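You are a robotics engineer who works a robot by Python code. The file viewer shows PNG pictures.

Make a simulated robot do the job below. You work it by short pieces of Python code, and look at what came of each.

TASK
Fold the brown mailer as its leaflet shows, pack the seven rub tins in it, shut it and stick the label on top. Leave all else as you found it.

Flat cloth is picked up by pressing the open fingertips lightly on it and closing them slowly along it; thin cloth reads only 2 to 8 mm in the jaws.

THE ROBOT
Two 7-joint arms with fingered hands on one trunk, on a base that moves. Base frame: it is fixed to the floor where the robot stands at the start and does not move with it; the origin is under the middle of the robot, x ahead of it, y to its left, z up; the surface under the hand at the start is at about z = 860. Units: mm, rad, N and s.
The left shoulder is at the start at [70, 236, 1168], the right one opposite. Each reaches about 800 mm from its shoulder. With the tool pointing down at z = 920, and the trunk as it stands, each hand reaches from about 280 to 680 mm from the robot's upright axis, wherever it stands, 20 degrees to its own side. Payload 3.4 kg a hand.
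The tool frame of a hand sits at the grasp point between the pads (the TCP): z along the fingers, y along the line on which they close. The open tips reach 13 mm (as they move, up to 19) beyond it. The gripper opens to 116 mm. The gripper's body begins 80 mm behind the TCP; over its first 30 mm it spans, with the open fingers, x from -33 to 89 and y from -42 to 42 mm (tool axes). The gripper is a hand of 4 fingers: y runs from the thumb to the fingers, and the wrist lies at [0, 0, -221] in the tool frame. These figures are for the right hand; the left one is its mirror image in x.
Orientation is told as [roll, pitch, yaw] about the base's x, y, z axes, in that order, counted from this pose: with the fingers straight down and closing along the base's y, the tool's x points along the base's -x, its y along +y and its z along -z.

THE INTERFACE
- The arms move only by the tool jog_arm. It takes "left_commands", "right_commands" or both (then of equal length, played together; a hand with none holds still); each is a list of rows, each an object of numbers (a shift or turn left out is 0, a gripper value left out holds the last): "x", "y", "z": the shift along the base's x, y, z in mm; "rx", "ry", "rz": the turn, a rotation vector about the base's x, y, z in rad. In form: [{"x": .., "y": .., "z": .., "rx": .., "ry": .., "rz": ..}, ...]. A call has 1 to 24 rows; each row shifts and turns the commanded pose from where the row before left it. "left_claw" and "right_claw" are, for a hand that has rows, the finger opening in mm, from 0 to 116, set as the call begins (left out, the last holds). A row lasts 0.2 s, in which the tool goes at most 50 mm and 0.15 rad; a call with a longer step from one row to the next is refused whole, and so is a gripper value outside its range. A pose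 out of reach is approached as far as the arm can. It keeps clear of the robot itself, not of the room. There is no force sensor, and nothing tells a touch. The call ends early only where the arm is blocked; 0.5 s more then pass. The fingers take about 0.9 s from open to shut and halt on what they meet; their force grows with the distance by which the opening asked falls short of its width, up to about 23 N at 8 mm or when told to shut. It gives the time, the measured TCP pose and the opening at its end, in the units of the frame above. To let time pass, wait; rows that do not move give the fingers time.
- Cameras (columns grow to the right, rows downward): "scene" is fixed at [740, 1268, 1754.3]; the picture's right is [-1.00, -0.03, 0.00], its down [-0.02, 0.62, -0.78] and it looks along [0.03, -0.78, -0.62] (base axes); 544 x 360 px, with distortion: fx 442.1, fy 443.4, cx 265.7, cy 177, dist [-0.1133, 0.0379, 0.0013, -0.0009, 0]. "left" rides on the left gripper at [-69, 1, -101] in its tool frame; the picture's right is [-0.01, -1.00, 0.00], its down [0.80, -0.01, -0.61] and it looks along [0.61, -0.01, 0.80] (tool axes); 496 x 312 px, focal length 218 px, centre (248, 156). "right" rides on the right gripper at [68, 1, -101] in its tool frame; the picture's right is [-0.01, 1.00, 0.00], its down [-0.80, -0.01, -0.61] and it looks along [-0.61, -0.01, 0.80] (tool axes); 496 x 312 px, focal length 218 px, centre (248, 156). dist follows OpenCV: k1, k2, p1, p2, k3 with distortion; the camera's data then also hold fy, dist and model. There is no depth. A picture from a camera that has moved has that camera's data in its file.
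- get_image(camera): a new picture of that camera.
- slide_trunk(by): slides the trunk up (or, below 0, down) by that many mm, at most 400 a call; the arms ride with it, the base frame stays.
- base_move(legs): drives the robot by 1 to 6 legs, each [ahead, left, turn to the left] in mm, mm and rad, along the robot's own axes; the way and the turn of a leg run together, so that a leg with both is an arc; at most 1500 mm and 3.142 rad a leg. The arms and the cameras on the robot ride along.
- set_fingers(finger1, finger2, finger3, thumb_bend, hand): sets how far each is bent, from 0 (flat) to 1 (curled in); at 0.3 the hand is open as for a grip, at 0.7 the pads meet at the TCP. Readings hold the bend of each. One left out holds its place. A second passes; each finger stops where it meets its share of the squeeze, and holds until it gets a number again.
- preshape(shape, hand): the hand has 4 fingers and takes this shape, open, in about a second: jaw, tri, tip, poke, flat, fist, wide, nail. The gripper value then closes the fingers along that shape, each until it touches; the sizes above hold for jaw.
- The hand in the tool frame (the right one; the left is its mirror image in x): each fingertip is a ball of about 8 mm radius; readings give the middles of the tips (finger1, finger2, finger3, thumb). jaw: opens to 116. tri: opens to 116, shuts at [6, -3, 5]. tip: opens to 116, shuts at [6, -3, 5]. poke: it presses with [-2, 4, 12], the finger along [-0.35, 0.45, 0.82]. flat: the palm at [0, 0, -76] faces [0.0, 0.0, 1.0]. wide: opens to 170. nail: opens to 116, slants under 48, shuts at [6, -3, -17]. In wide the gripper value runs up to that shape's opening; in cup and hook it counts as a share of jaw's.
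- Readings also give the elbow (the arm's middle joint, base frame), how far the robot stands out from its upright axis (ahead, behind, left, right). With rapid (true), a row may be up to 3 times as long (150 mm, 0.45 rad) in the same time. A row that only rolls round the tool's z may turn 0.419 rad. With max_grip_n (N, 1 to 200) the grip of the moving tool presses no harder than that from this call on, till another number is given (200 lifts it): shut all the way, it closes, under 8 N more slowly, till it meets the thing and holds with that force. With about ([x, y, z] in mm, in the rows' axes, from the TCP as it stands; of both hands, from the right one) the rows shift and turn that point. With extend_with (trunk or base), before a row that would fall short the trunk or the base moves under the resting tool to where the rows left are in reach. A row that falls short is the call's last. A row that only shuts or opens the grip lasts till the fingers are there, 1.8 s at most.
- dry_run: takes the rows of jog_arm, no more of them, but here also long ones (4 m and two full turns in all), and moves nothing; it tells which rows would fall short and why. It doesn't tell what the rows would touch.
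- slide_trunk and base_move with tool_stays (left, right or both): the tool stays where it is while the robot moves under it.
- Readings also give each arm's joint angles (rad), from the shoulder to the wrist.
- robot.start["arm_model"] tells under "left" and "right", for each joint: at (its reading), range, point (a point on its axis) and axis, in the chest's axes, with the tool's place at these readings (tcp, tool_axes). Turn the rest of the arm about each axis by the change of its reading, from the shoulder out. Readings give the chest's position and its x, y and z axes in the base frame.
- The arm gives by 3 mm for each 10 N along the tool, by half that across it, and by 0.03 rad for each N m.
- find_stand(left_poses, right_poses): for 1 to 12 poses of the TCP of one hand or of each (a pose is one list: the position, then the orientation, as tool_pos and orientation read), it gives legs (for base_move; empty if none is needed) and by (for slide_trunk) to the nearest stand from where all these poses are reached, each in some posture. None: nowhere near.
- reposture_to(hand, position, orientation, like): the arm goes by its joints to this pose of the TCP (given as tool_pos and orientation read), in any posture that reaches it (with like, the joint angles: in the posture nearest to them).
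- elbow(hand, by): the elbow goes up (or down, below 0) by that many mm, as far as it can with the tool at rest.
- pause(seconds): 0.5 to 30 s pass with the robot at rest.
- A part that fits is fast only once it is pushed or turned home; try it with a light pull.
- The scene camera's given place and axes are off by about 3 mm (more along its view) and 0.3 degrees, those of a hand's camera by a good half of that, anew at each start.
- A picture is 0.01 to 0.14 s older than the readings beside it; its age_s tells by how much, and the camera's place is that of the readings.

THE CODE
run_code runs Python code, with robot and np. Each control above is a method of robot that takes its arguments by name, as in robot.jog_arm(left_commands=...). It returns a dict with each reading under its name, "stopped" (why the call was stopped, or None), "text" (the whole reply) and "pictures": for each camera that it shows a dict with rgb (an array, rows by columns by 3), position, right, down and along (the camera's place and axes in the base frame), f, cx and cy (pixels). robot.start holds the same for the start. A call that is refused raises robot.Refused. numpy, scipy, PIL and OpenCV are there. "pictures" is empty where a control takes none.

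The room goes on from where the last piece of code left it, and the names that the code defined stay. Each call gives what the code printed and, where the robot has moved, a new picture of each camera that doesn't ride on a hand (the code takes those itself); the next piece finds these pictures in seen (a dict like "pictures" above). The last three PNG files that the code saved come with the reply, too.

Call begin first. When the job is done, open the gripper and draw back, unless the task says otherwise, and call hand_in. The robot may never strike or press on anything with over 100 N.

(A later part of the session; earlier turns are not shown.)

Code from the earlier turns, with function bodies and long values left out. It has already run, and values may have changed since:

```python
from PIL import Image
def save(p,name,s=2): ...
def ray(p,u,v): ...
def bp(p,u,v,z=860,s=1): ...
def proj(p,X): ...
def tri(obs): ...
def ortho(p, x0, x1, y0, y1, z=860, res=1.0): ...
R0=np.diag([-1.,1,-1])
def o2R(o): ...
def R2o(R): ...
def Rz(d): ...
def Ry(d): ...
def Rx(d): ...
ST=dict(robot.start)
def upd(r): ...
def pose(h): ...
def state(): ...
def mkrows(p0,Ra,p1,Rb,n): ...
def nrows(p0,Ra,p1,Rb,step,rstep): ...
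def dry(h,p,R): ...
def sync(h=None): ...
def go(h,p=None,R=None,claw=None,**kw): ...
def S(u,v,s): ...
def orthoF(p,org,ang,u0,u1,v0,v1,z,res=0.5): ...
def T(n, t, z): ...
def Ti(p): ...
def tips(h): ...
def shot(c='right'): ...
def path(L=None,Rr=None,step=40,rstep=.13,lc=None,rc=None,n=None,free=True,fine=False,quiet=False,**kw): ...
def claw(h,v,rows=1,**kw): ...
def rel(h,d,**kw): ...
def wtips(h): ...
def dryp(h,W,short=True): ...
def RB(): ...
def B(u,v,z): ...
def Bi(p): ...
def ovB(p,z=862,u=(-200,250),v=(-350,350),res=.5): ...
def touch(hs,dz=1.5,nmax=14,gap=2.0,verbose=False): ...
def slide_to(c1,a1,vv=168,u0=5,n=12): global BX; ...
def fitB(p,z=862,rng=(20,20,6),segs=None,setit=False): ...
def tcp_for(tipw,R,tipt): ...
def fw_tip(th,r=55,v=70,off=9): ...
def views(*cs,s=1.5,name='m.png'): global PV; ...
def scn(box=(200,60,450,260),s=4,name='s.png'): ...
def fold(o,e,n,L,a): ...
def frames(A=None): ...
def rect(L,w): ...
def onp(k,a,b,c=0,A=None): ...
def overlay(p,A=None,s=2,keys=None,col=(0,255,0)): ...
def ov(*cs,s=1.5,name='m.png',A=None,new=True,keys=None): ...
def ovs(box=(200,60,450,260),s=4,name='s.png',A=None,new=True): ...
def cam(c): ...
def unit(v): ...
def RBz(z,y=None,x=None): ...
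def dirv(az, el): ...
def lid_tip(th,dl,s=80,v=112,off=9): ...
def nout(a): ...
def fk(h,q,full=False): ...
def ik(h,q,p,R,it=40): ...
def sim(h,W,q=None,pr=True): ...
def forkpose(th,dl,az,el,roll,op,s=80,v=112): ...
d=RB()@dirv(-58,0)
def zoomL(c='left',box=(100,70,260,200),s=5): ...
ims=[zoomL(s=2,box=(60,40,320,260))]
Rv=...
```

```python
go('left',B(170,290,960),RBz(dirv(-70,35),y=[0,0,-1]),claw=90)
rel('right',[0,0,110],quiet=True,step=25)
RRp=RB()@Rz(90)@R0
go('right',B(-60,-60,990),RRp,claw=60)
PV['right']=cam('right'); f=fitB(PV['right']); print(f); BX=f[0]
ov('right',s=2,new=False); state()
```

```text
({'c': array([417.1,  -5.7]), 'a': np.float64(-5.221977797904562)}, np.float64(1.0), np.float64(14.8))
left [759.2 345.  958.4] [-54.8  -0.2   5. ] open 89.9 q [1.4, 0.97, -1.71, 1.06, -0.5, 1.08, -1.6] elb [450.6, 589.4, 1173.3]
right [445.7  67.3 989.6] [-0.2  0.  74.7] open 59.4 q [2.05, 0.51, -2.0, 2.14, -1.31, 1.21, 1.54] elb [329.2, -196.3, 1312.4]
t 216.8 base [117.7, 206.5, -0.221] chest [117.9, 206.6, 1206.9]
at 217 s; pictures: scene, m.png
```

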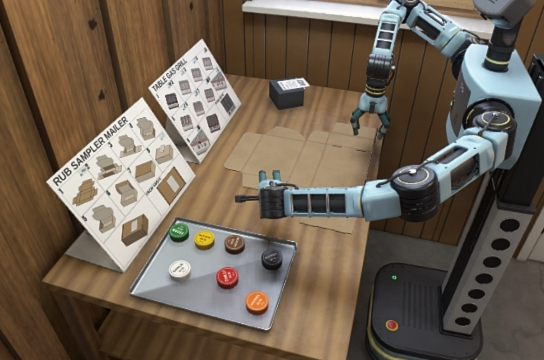

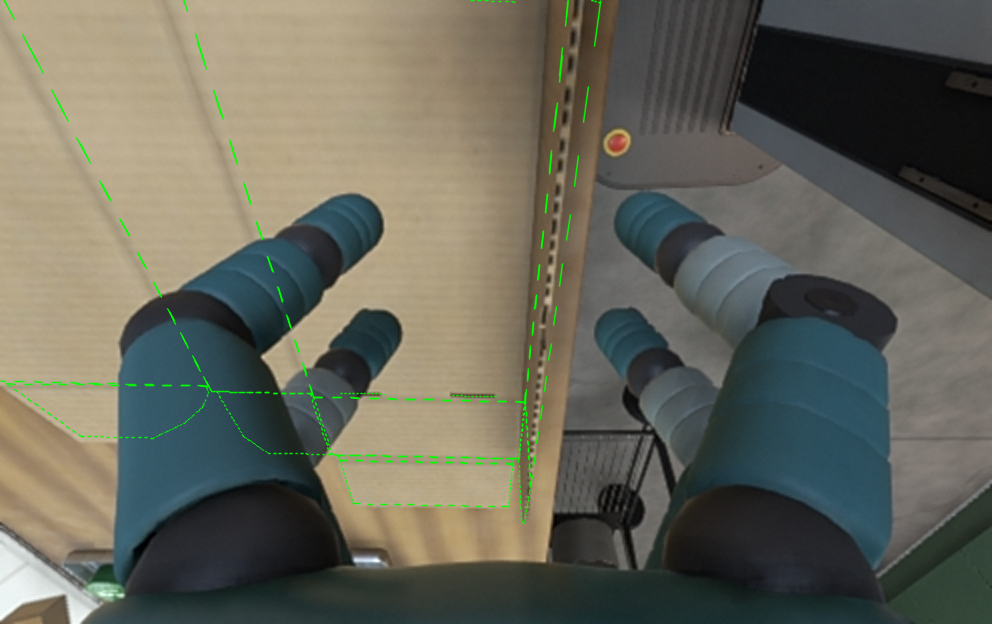

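```python
def look_fit(h='right',p=None,R=None,show=True):
    global BX
    sg=1 if h=='left' else -1
    go(h,B(0,sg*160,985) if p is None else p,RB()@Rz(90)@R0 if R is None else R,claw=116)
    PV[h]=cam(h); f=fitB(PV[h]); print(f); BX=f[0]
    if show: ov(h,s=2,new=False)
look_fit()
RRp=RB()@Rz(90)@R0
go('right',B(-82,0,965),RRp,claw=40)
go('right',B(-82,0,905),RRp,fine=True,step=15)
claw('right',0,rows=4); print(ST['right_opening'],tips('right'))
views('right','left',name='m2.png')
```

```text
right err [-2.  -4.1  2. ] 0.002
({'c': array([422.4,  -5.9]), 'a': np.float64(-4.07681872943331)}, np.float64(1.017), np.float64(35.9))
0.2 [[ 19.7   7.5   3.8]
 [-19.1   9.5   3.9]
 [-19.   -3.5   2.4]
 [ 17.9  -3.7   4. ]]
at 225 s; pictures: scene, m.png, m2.png
```

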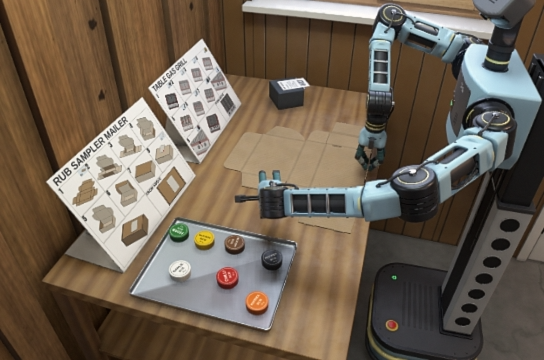

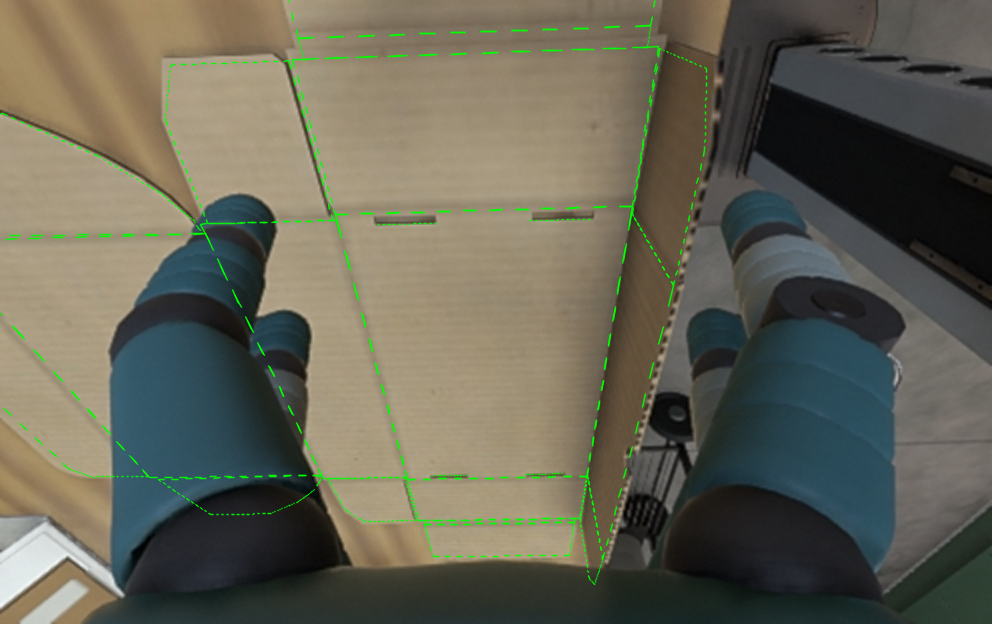

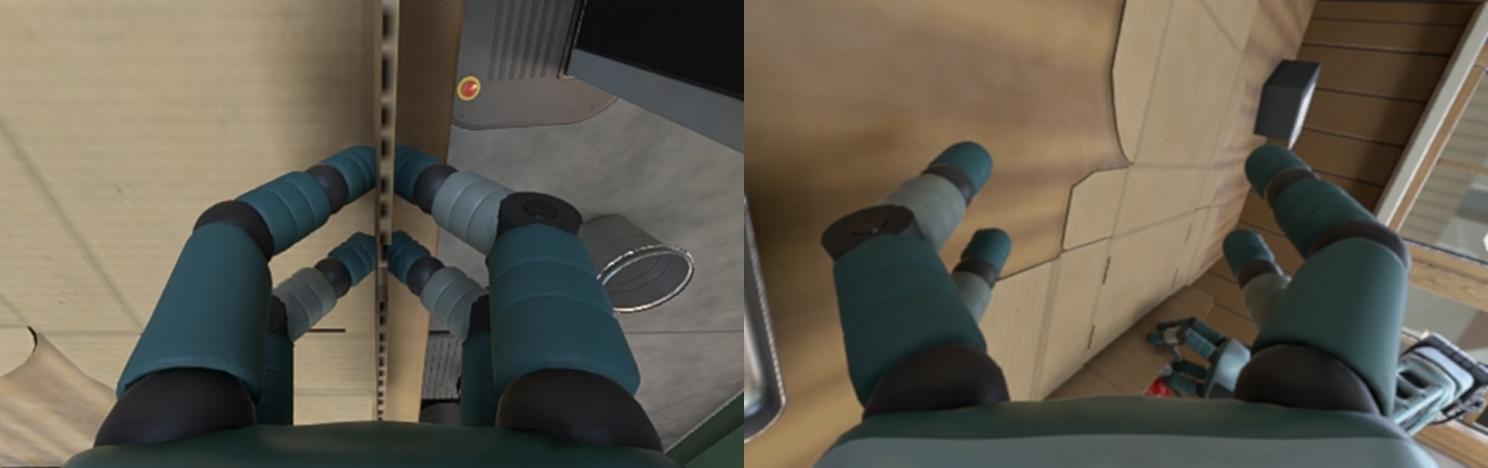

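```python
print(dryp('right',[(B(-75,0,1015),RRp)]))
go('right',B(-75,0,1015),RRp,step=12)
print(tips('right'))
views('right','left'); scn()
```

```text
every row is in reach
[[ 19.7   9.1   3.8]
 [-18.8   7.9   4.7]
 [-19.   -3.5   2.4]
 [ 17.9  -3.7   4. ]]
at 227 s; pictures: scene, m.png, s.png
```

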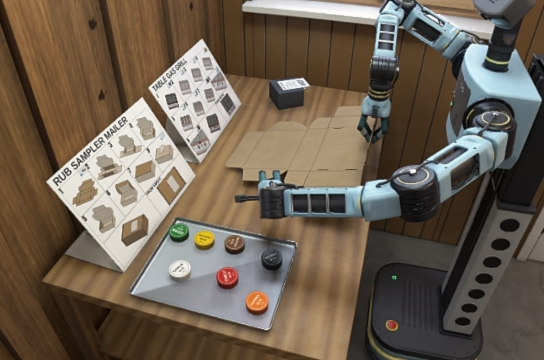

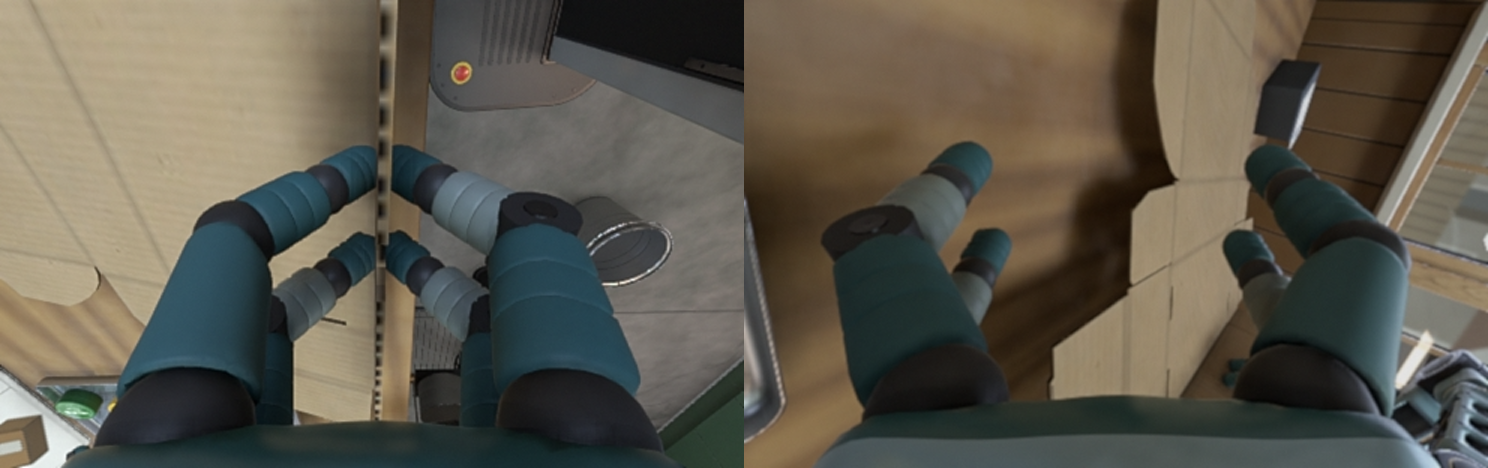

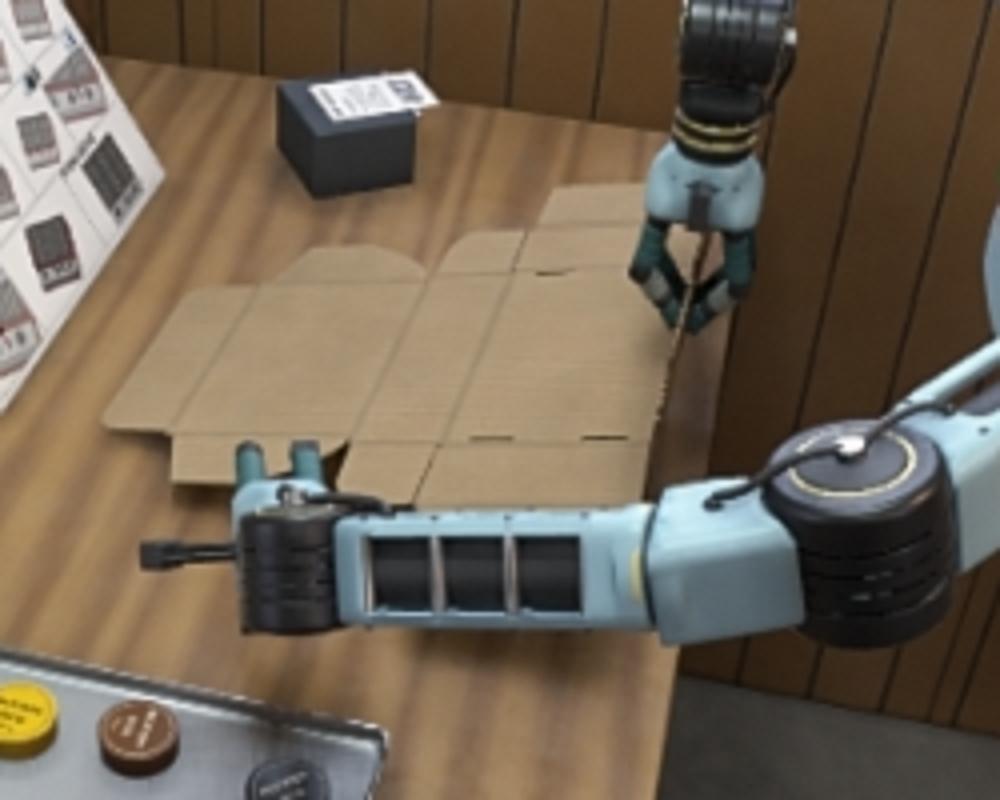

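```python
def SS(u,v,box=(200,60),s=4): return (box[0]+(u+.5)/s-.5,box[1]+(v+.5)/s-.5)
X,e=tri([(PV['left'],*S(1176-744,181,1.5)),(PV['scene'],*SS(346,440))]); print(Bi(X),e)
Rf=RBz(dirv(-72,25),y=[0,0,-1]); t90=np.array([0,53.,5])
Wf=[(tcp_for(B(235,225,900),Rf,t90),Rf),(tcp_for(B(235,222,874),Rf,t90),Rf),(tcp_for(B(240,180,874),Rf,t90),Rf),(tcp_for(B(240,112,874),Rf,t90),Rf)]
sim('left',Wf); print(dryp('left',Wf))
```

```text
[156.  126.  912.6] [0.5, 0.5]
[1.29, 0.36, -1.61, 0.22, -0.32, 1.34, -1.8] err 0.106 elb [-113.  305. 1132.] wr [ 166.  395. 1047.]
[1.24, 0.26, -1.59, 0.13, -0.31, 1.42, -1.87] err 0.489 elb [-109.  278. 1118.] wr [ 167.  364. 1021.]
[1.24, 0.15, -1.58, 0.03, -0.32, 1.38, -1.85] err 0.047 elb [-104.  247. 1118.] wr [ 174.  327. 1020.]
[1.24, 0.16, -1.59, 0.2, -0.34, 1.17, -1.77] err 0.019 elb [-104.  250. 1118.] wr [ 182.  286. 1018.]
left hand would fall short: row 1, 2, 3 (row 1: the arm is stretched; short by 18.0 mm and 0.035 rad; another posture of the arm reaches the last pose; with extend_with the robot looks for a place from which the rows are in reach)
at 227 s; pictures: scene
```

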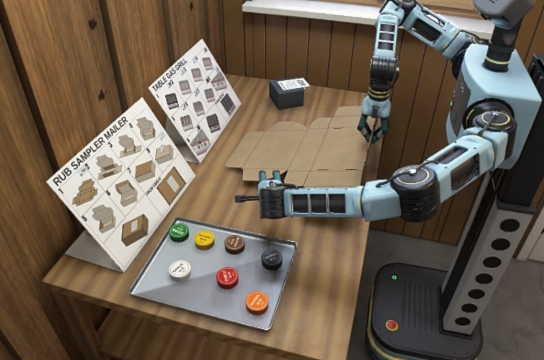

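```python
Rf=RBz(dirv(-60,25),y=[0,0,-1])
Wf=[(tcp_for(B(200,232,905),Rf,t90),Rf),(tcp_for(B(205,222,876),Rf,t90),Rf),(tcp_for(B(220,170,876),Rf,t90),Rf),(tcp_for(B(228,112,876),Rf,t90),Rf)]
sim('left',Wf); t=dryp('left',Wf); print(t)
if t.startswith('every'):
    path(L=Wf[:2],step=15,fine=True); print([Bi(t) for t in wtips('left')]); views('left',name='m1.png')
    path(L=Wf[2:],step=12); print([Bi(t) for t in wtips('left')])
    views('left','right'); scn()
```

```text
[1.28, 0.83, -1.63, 1.07, -0.34, 0.81, -1.62] err 0.000 elb [-179.  414. 1148.] wr [ 109.  390. 1049.]
[1.22, 0.76, -1.61, 0.98, -0.32, 0.81, -1.68] err 0.000 elb [-169.  399. 1132.] wr [ 114.  380. 1020.]
[1.24, 0.66, -1.63, 0.97, -0.33, 0.72, -1.63] err 0.000 elb [-152.  377. 1129.] wr [ 129.  328. 1020.]
[1.25, 0.55, -1.65, 0.99, -0.35, 0.61, -1.57] err 0.000 elb [-136.  353. 1128.] wr [ 137.  270. 1020.]
every row is in reach
[array([221.3, 231.8, 874.5]), array([187.5, 214. , 874. ]), array([210. , 174.4, 969.9]), array([242.9, 194.2, 970.4])]
[array([246.1, 120.9, 878.6]), array([212.6, 101.4, 877.9]), array([235.5,  62. , 973.8]), array([268.2,  82. , 974.3])]
at 234 s; pictures: scene, m1.png, m.png, s.png
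```

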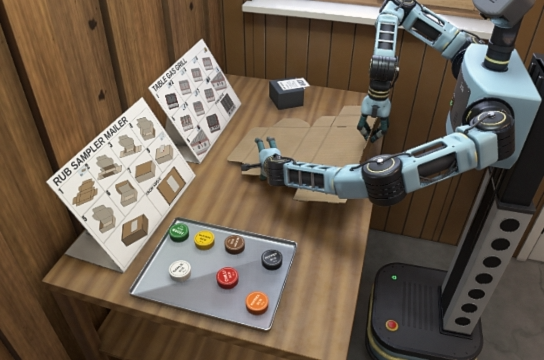

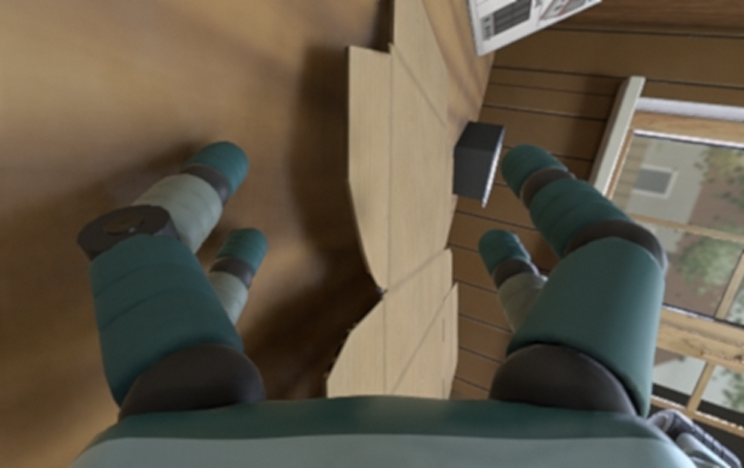

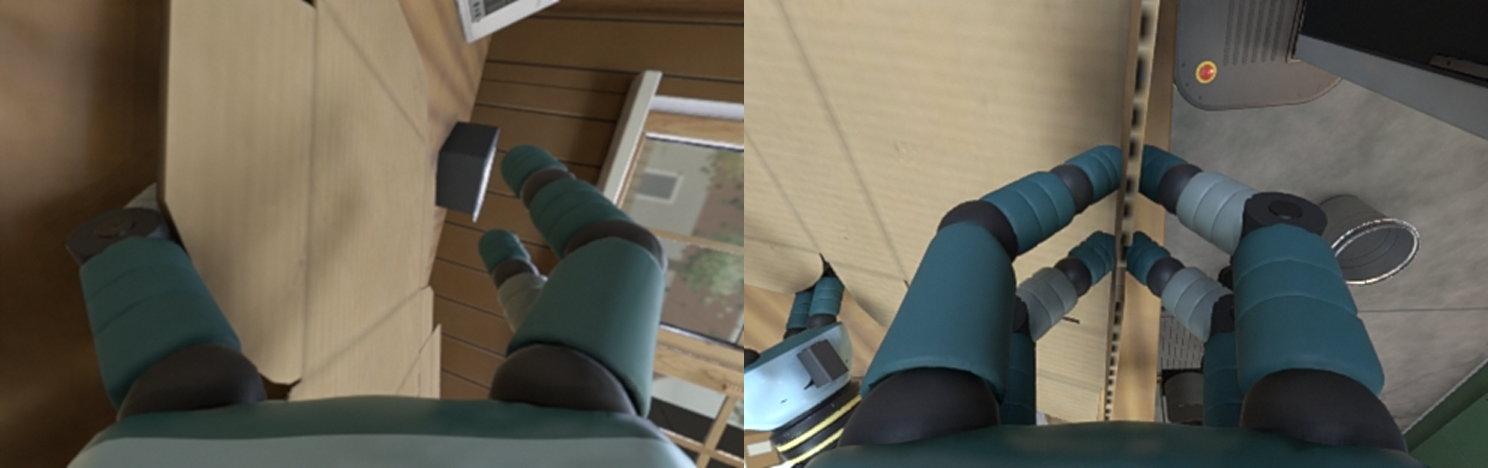

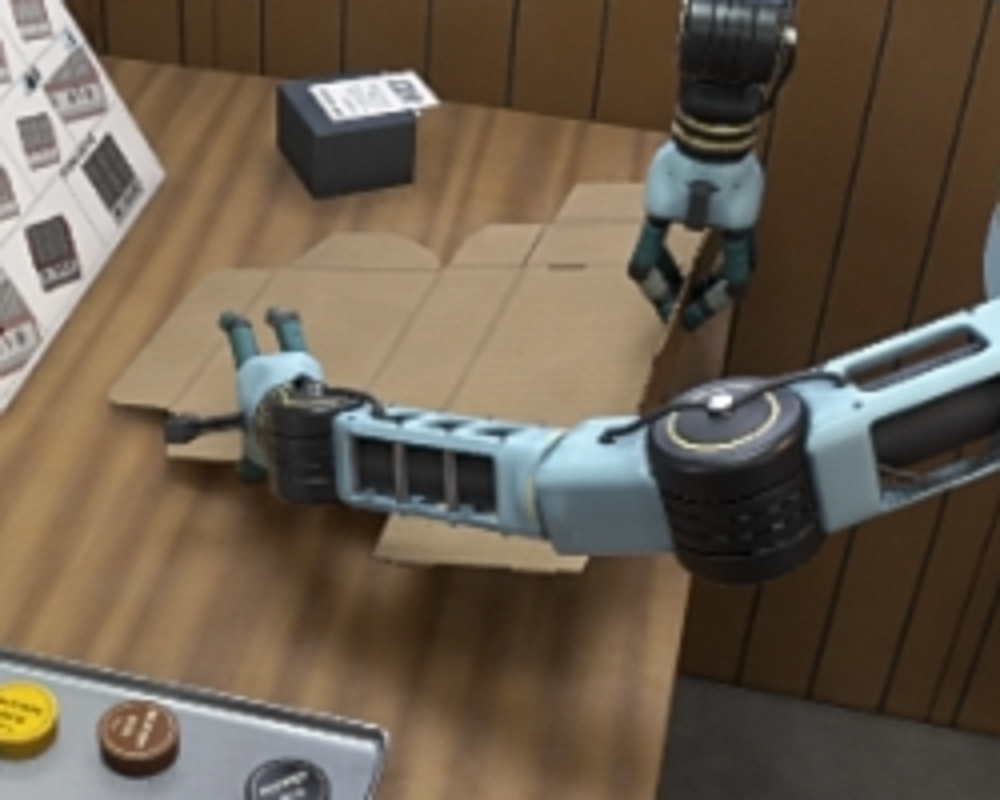

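```python
Rf2=RBz(dirv(-63,10),y=[0,0,-1])
w=[(tcp_for(B(226,116,905),Rf2,t90),Rf2)]
print(dryp('left',w)); path(L=w,step=8,rstep=.06)
views('left','right',name='m1.png')
go('right',B(-82,0,905),RRp,step=10)
print(tips('right'))
ov('left','right'); ovs()
```

```text
every row is in reach
[[ 18.9   8.9   4.2]
 [-19.5   6.6   4.1]
 [-19.2  -5.4   2.9]
 [ 19.2  -4.    4.5]]
at 238 s; pictures: scene, m1.png, m.png, s.png
```

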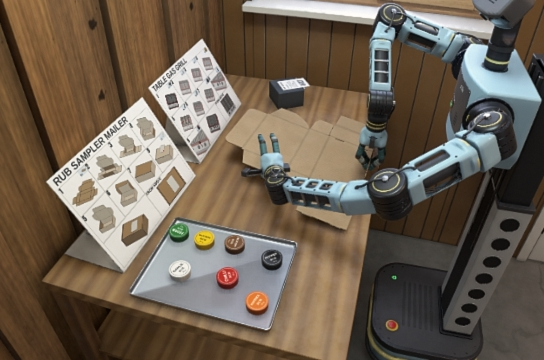

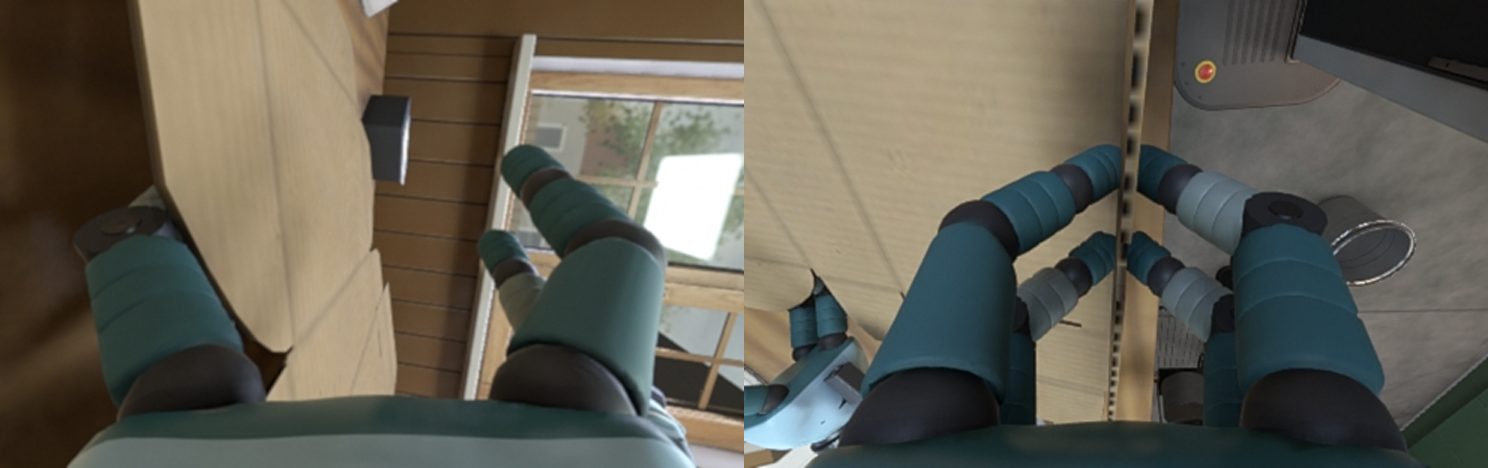

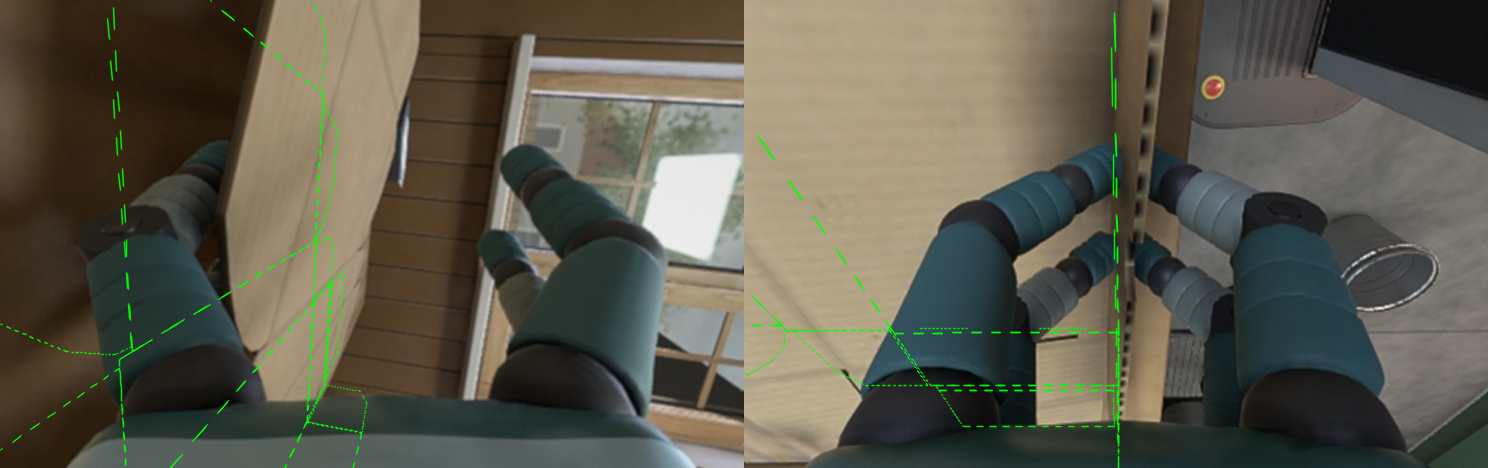

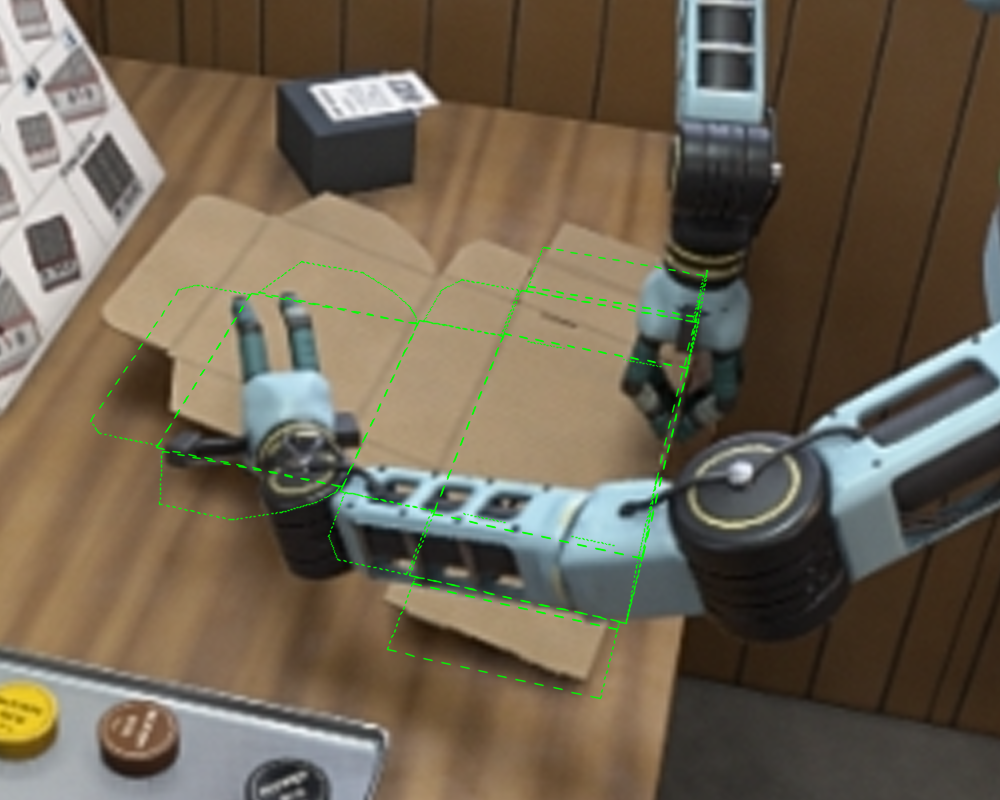

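```python
go('right',None,Rz(7)@RRp,rstep=.025,free=False)
print(tips('right'))
ov('left','right',A=dict(b=5)); ovs()
```

```text
[[ 19.   10.    4.5]
 [-18.9   6.    3.4]
 [-18.8  -7.2   3.9]
 [ 17.5  -3.2   3.6]]
at 240 s; pictures: scene, m.png, s.png
```

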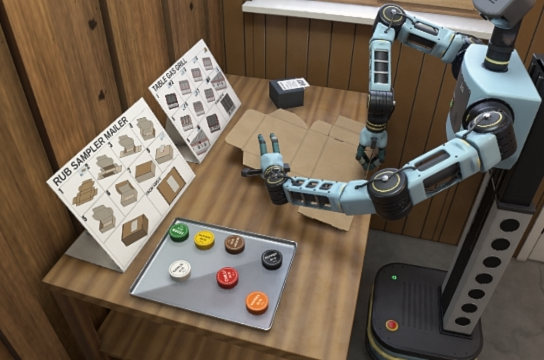

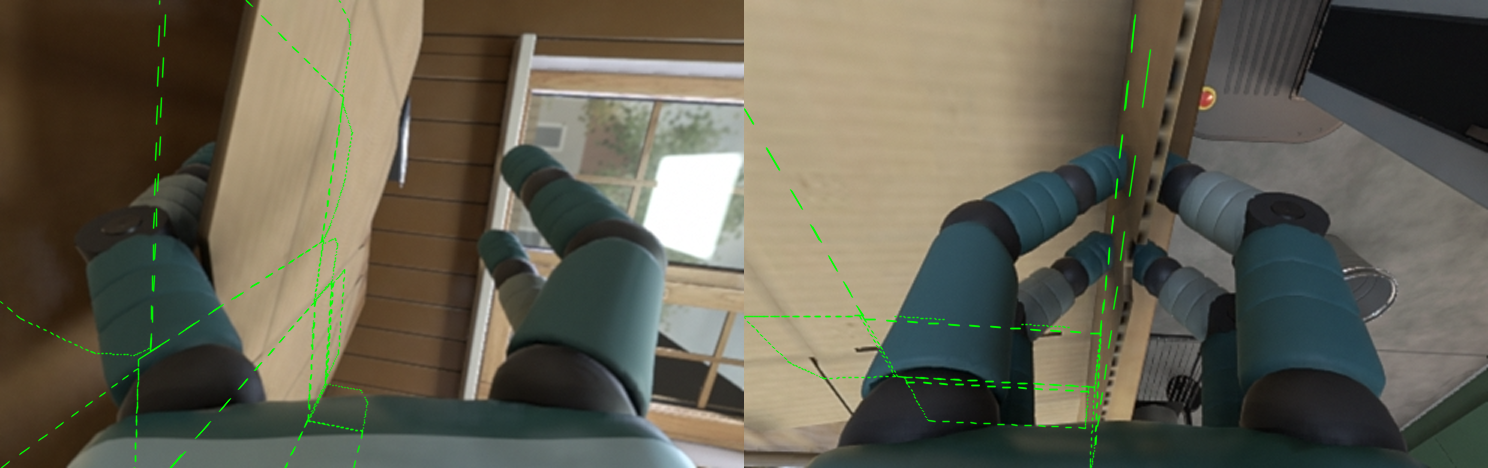

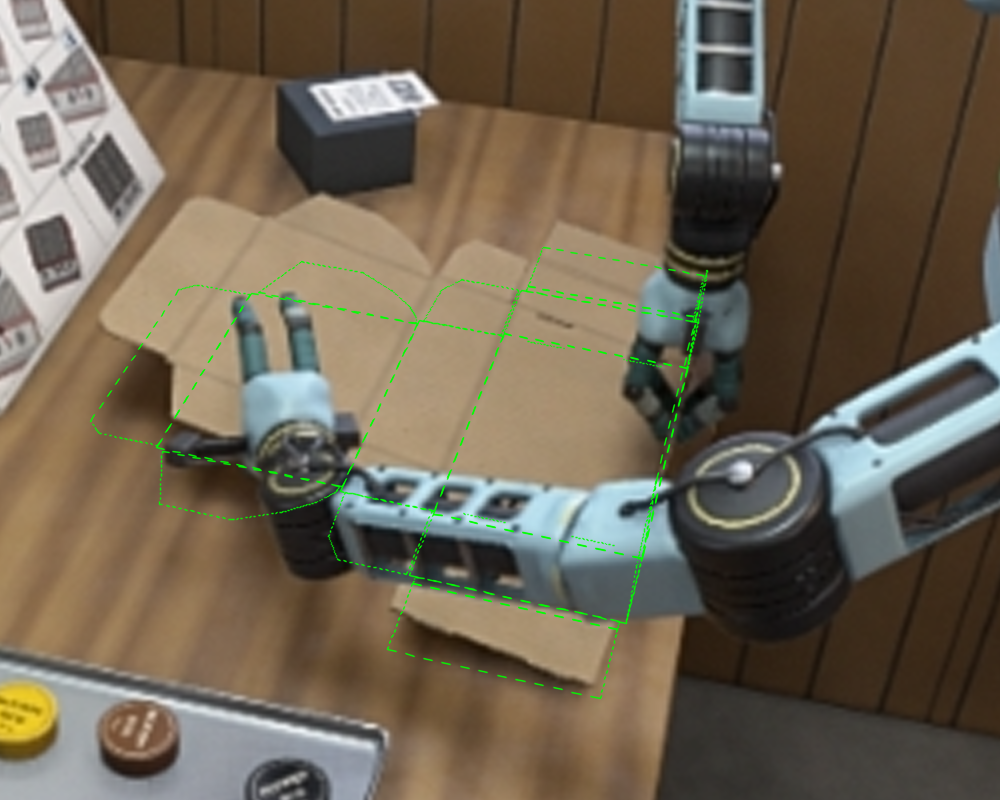

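```python
claw('right',45,rows=3)
go('right',B(-84,0,975),RRp,step=20)
views('left','right',name='m1.png')
go('right',B(-12,10,975),RRp,step=25,claw=55)
go('right',B(-12,10,880),RRp,step=12)
touch(['right'],dz=2,gap=4.5)
ov('left','right',A=dict(b=12,lid=8)); ovs(A=dict(b=12,lid=8))
```

```text
right touch: cmd 868.0 meas 876.4 tips z [870.6 872.1 871.5 871.7]
at 251 s; pictures: scene, m1.png, m.png, s.png
```

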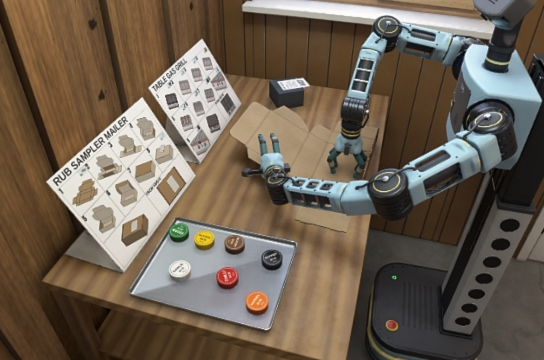

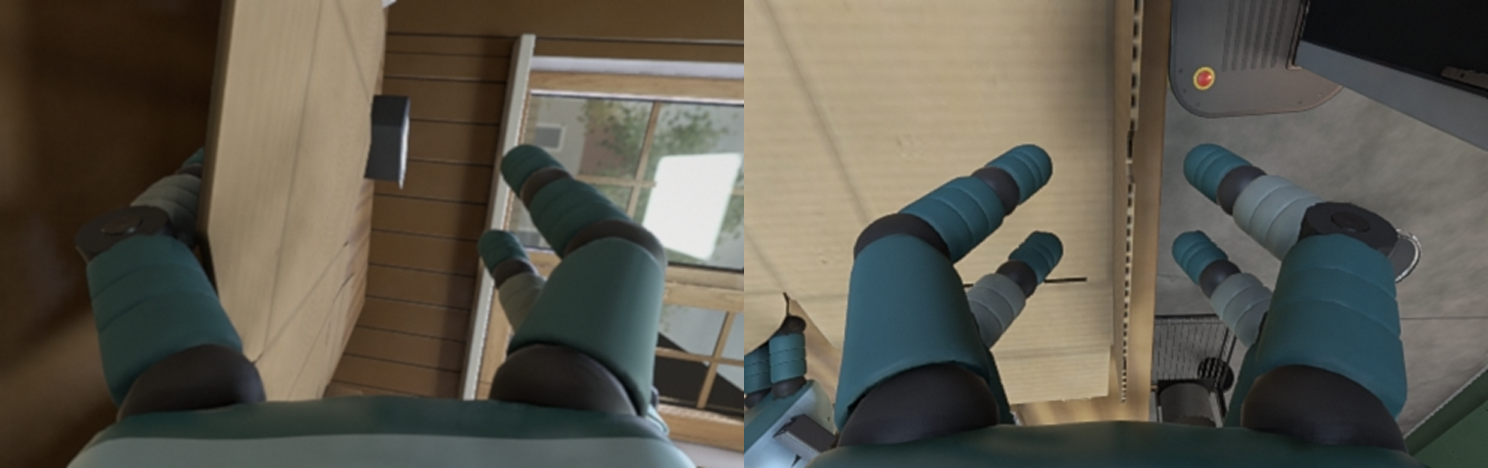

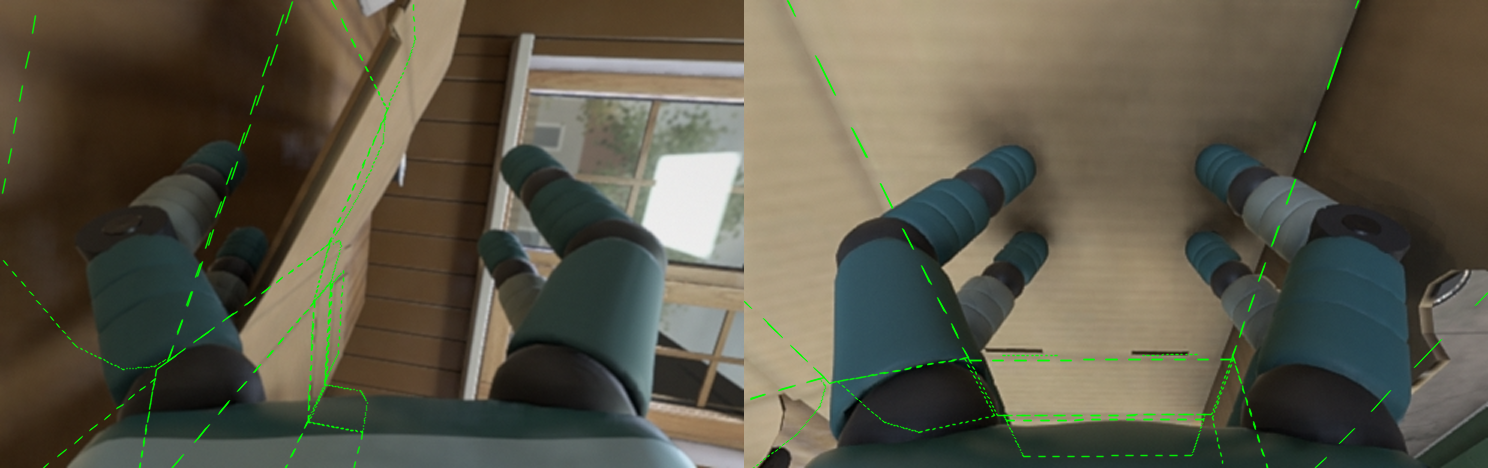

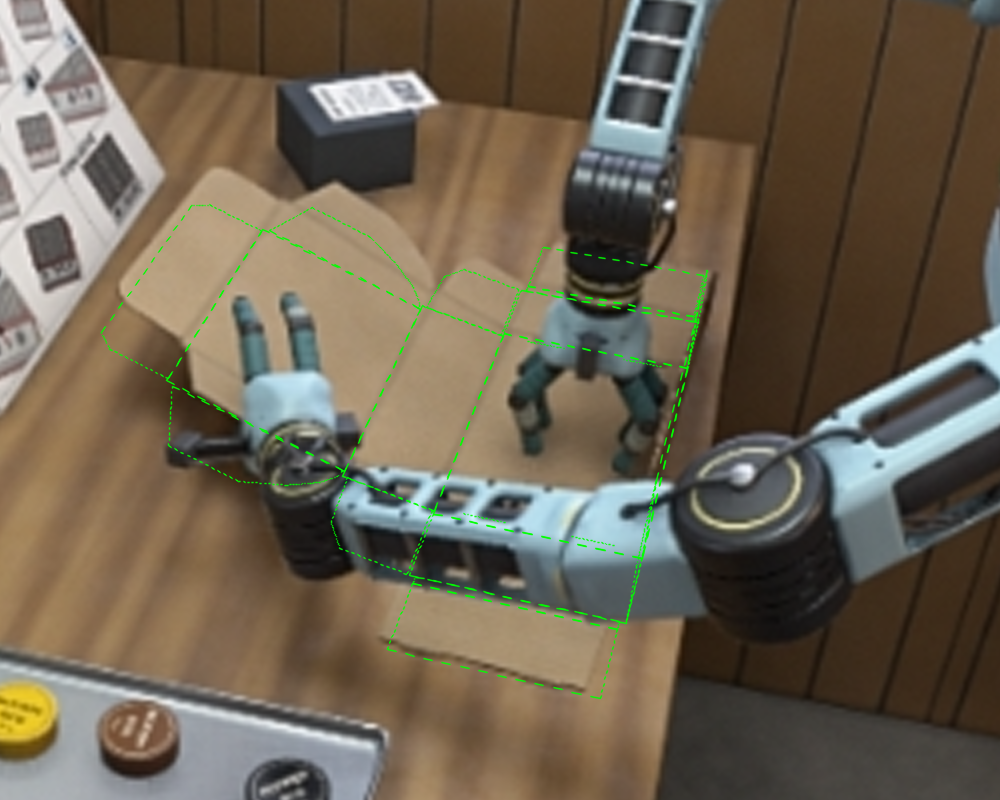

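```python
BX=dict(c=np.array([423.5,-14.]),a=-5.2)
print(Bi(pose('right')[0]),[Bi(t) for t in wtips('left')])
Wk=[forkpose(*a,s=72,v=116) for a in [(22,10,-68,10,28,90),(34,16,-70,12,40,90),(46,21,-72,15,50,90),(58,23,-74,18,60,90)]]
sim('left',Wk); t=dryp('left',Wk); print(t)
if t.startswith('every'):
    path(L=Wk,step=10,rstep=.07)
    A=dict(b=58,lid=23); ov('left','right',A=A); ovs(A=A)
```

```text
[-14.1  19.4 876.4] [array([235.1, 138.6, 903.7]), array([201.3, 120.5, 904.7]), array([ 208.6,  104.8, 1008.6]), array([ 242. ,  123.8, 1008.9])]
[1.06, 0.62, -1.32, 1.02, -0.33, 0.86, -2.25] err 0.000 elb [-169.  370. 1094.] wr [ 116.  306. 1006.]
[1.07, 0.75, -1.31, 1.27, -0.43, 0.79, -2.34] err 0.000 elb [-188.  400. 1106.] wr [  94.  305. 1040.]
[1.08, 0.87, -1.3, 1.49, -0.53, 0.75, -2.41] err 0.000 elb [-208.  424. 1120.] wr [  67.  303. 1069.]
[1.07, 0.98, -1.28, 1.65, -0.64, 0.74, -2.5] err 0.001 elb [-229.  441. 1128.] wr [  40.  303. 1088.]
every row is in reach
at 255 s; pictures: scene, m.png, s.png
```

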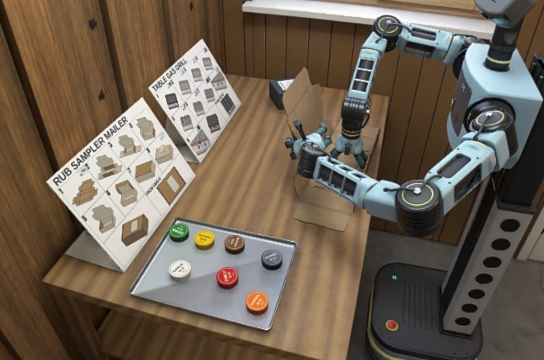

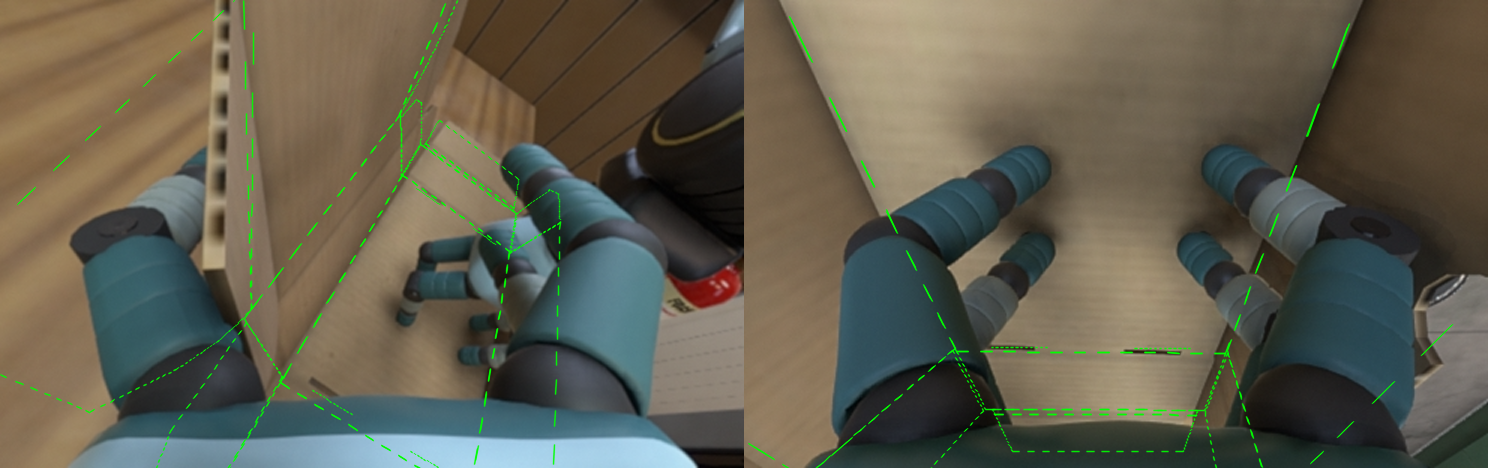

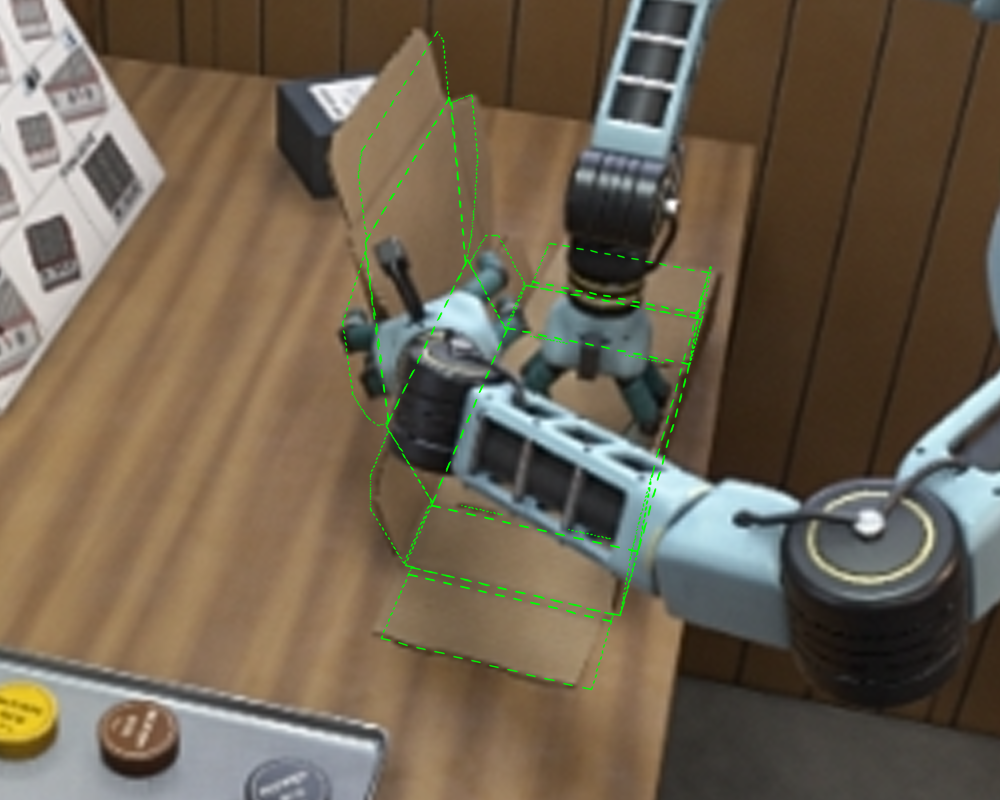

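```python
BX=dict(c=np.array([425.,-14.]),a=-6.2)
Wk2=[forkpose(*a,s=70,v=116) for a in [(76,8,-77,20,66,90),(84,8,-79,23,72,90),(92,8,-80,25,76,90)]]
sim('left',Wk2); t=dryp('left',Wk2); print(t)
if t.startswith('every'):
    path(L=Wk2,step=10,rstep=.07)
    A=dict(b=92,lid=8); ov('left','right',A=A); ovs(A=A,box=(200,40,450,260))
```

```text
[1.08, 1.02, -1.3, 1.71, -0.66, 0.79, -2.6] err 0.001 elb [-247.  445. 1138.] wr [  22.  306. 1098.]
[1.07, 1.07, -1.28, 1.79, -0.73, 0.82, -2.65] err 0.000 elb [-258.  452. 1143.] wr [   7.  306. 1107.]
[1.05, 1.12, -1.27, 1.87, -0.77, 0.82, -2.68] err 0.000 elb [-272.  459. 1147.] wr [ -11.  306. 1112.]
every row is in reach
at 258 s; pictures: scene, m.png, s.png
```

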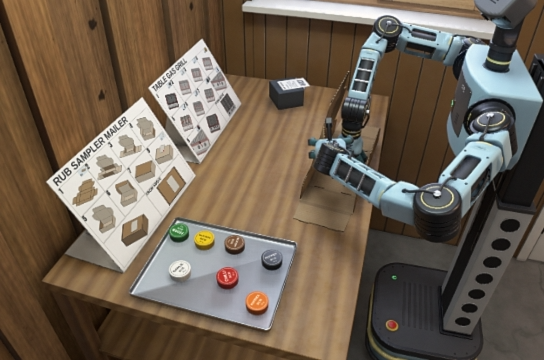

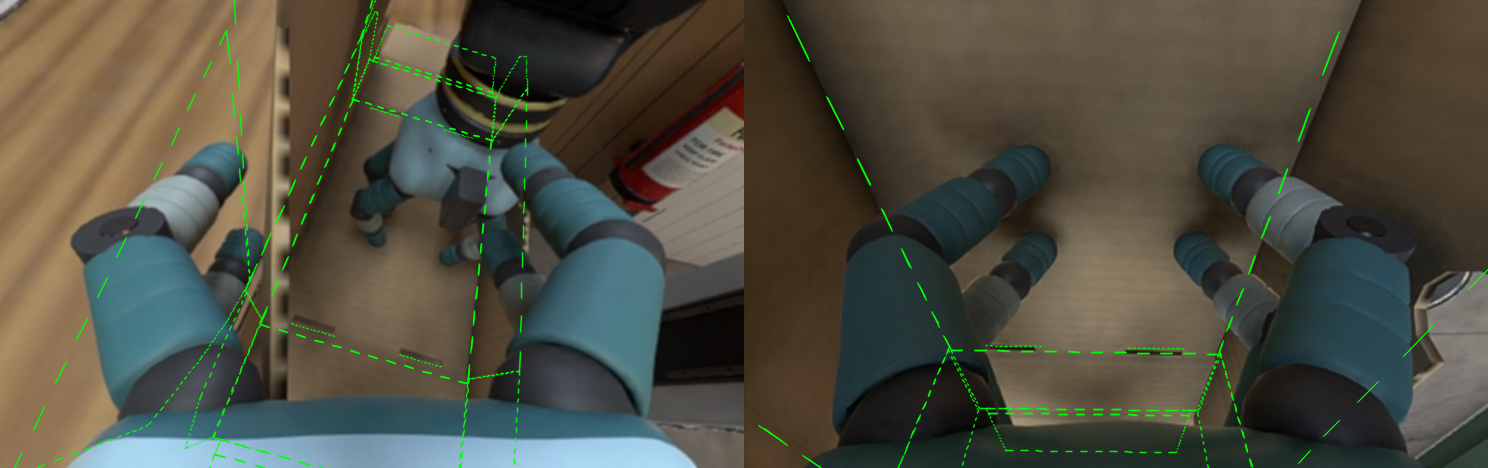

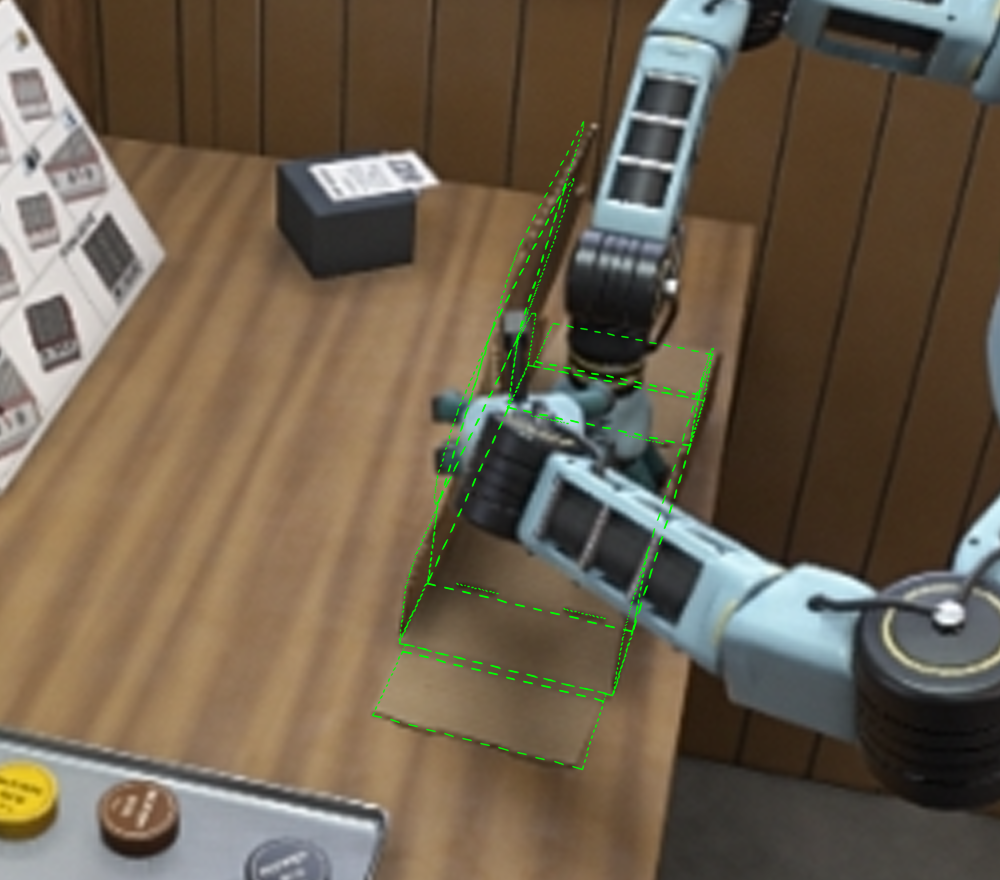

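```python
Wb=[forkpose(*a,s=70,v=120) for a in [(76,8,-77,20,66,90),(60,6,-75,17,58,90),(46,2,-73,13,48,90)]]
path(L=Wb,step=12,rstep=.07)
A=dict(b=50,lid=0); ov('left','right',A=A); ovs(A=A,box=(200,40,450,260))
```

```text
at 261 s; pictures: scene, m.png, s.png
```

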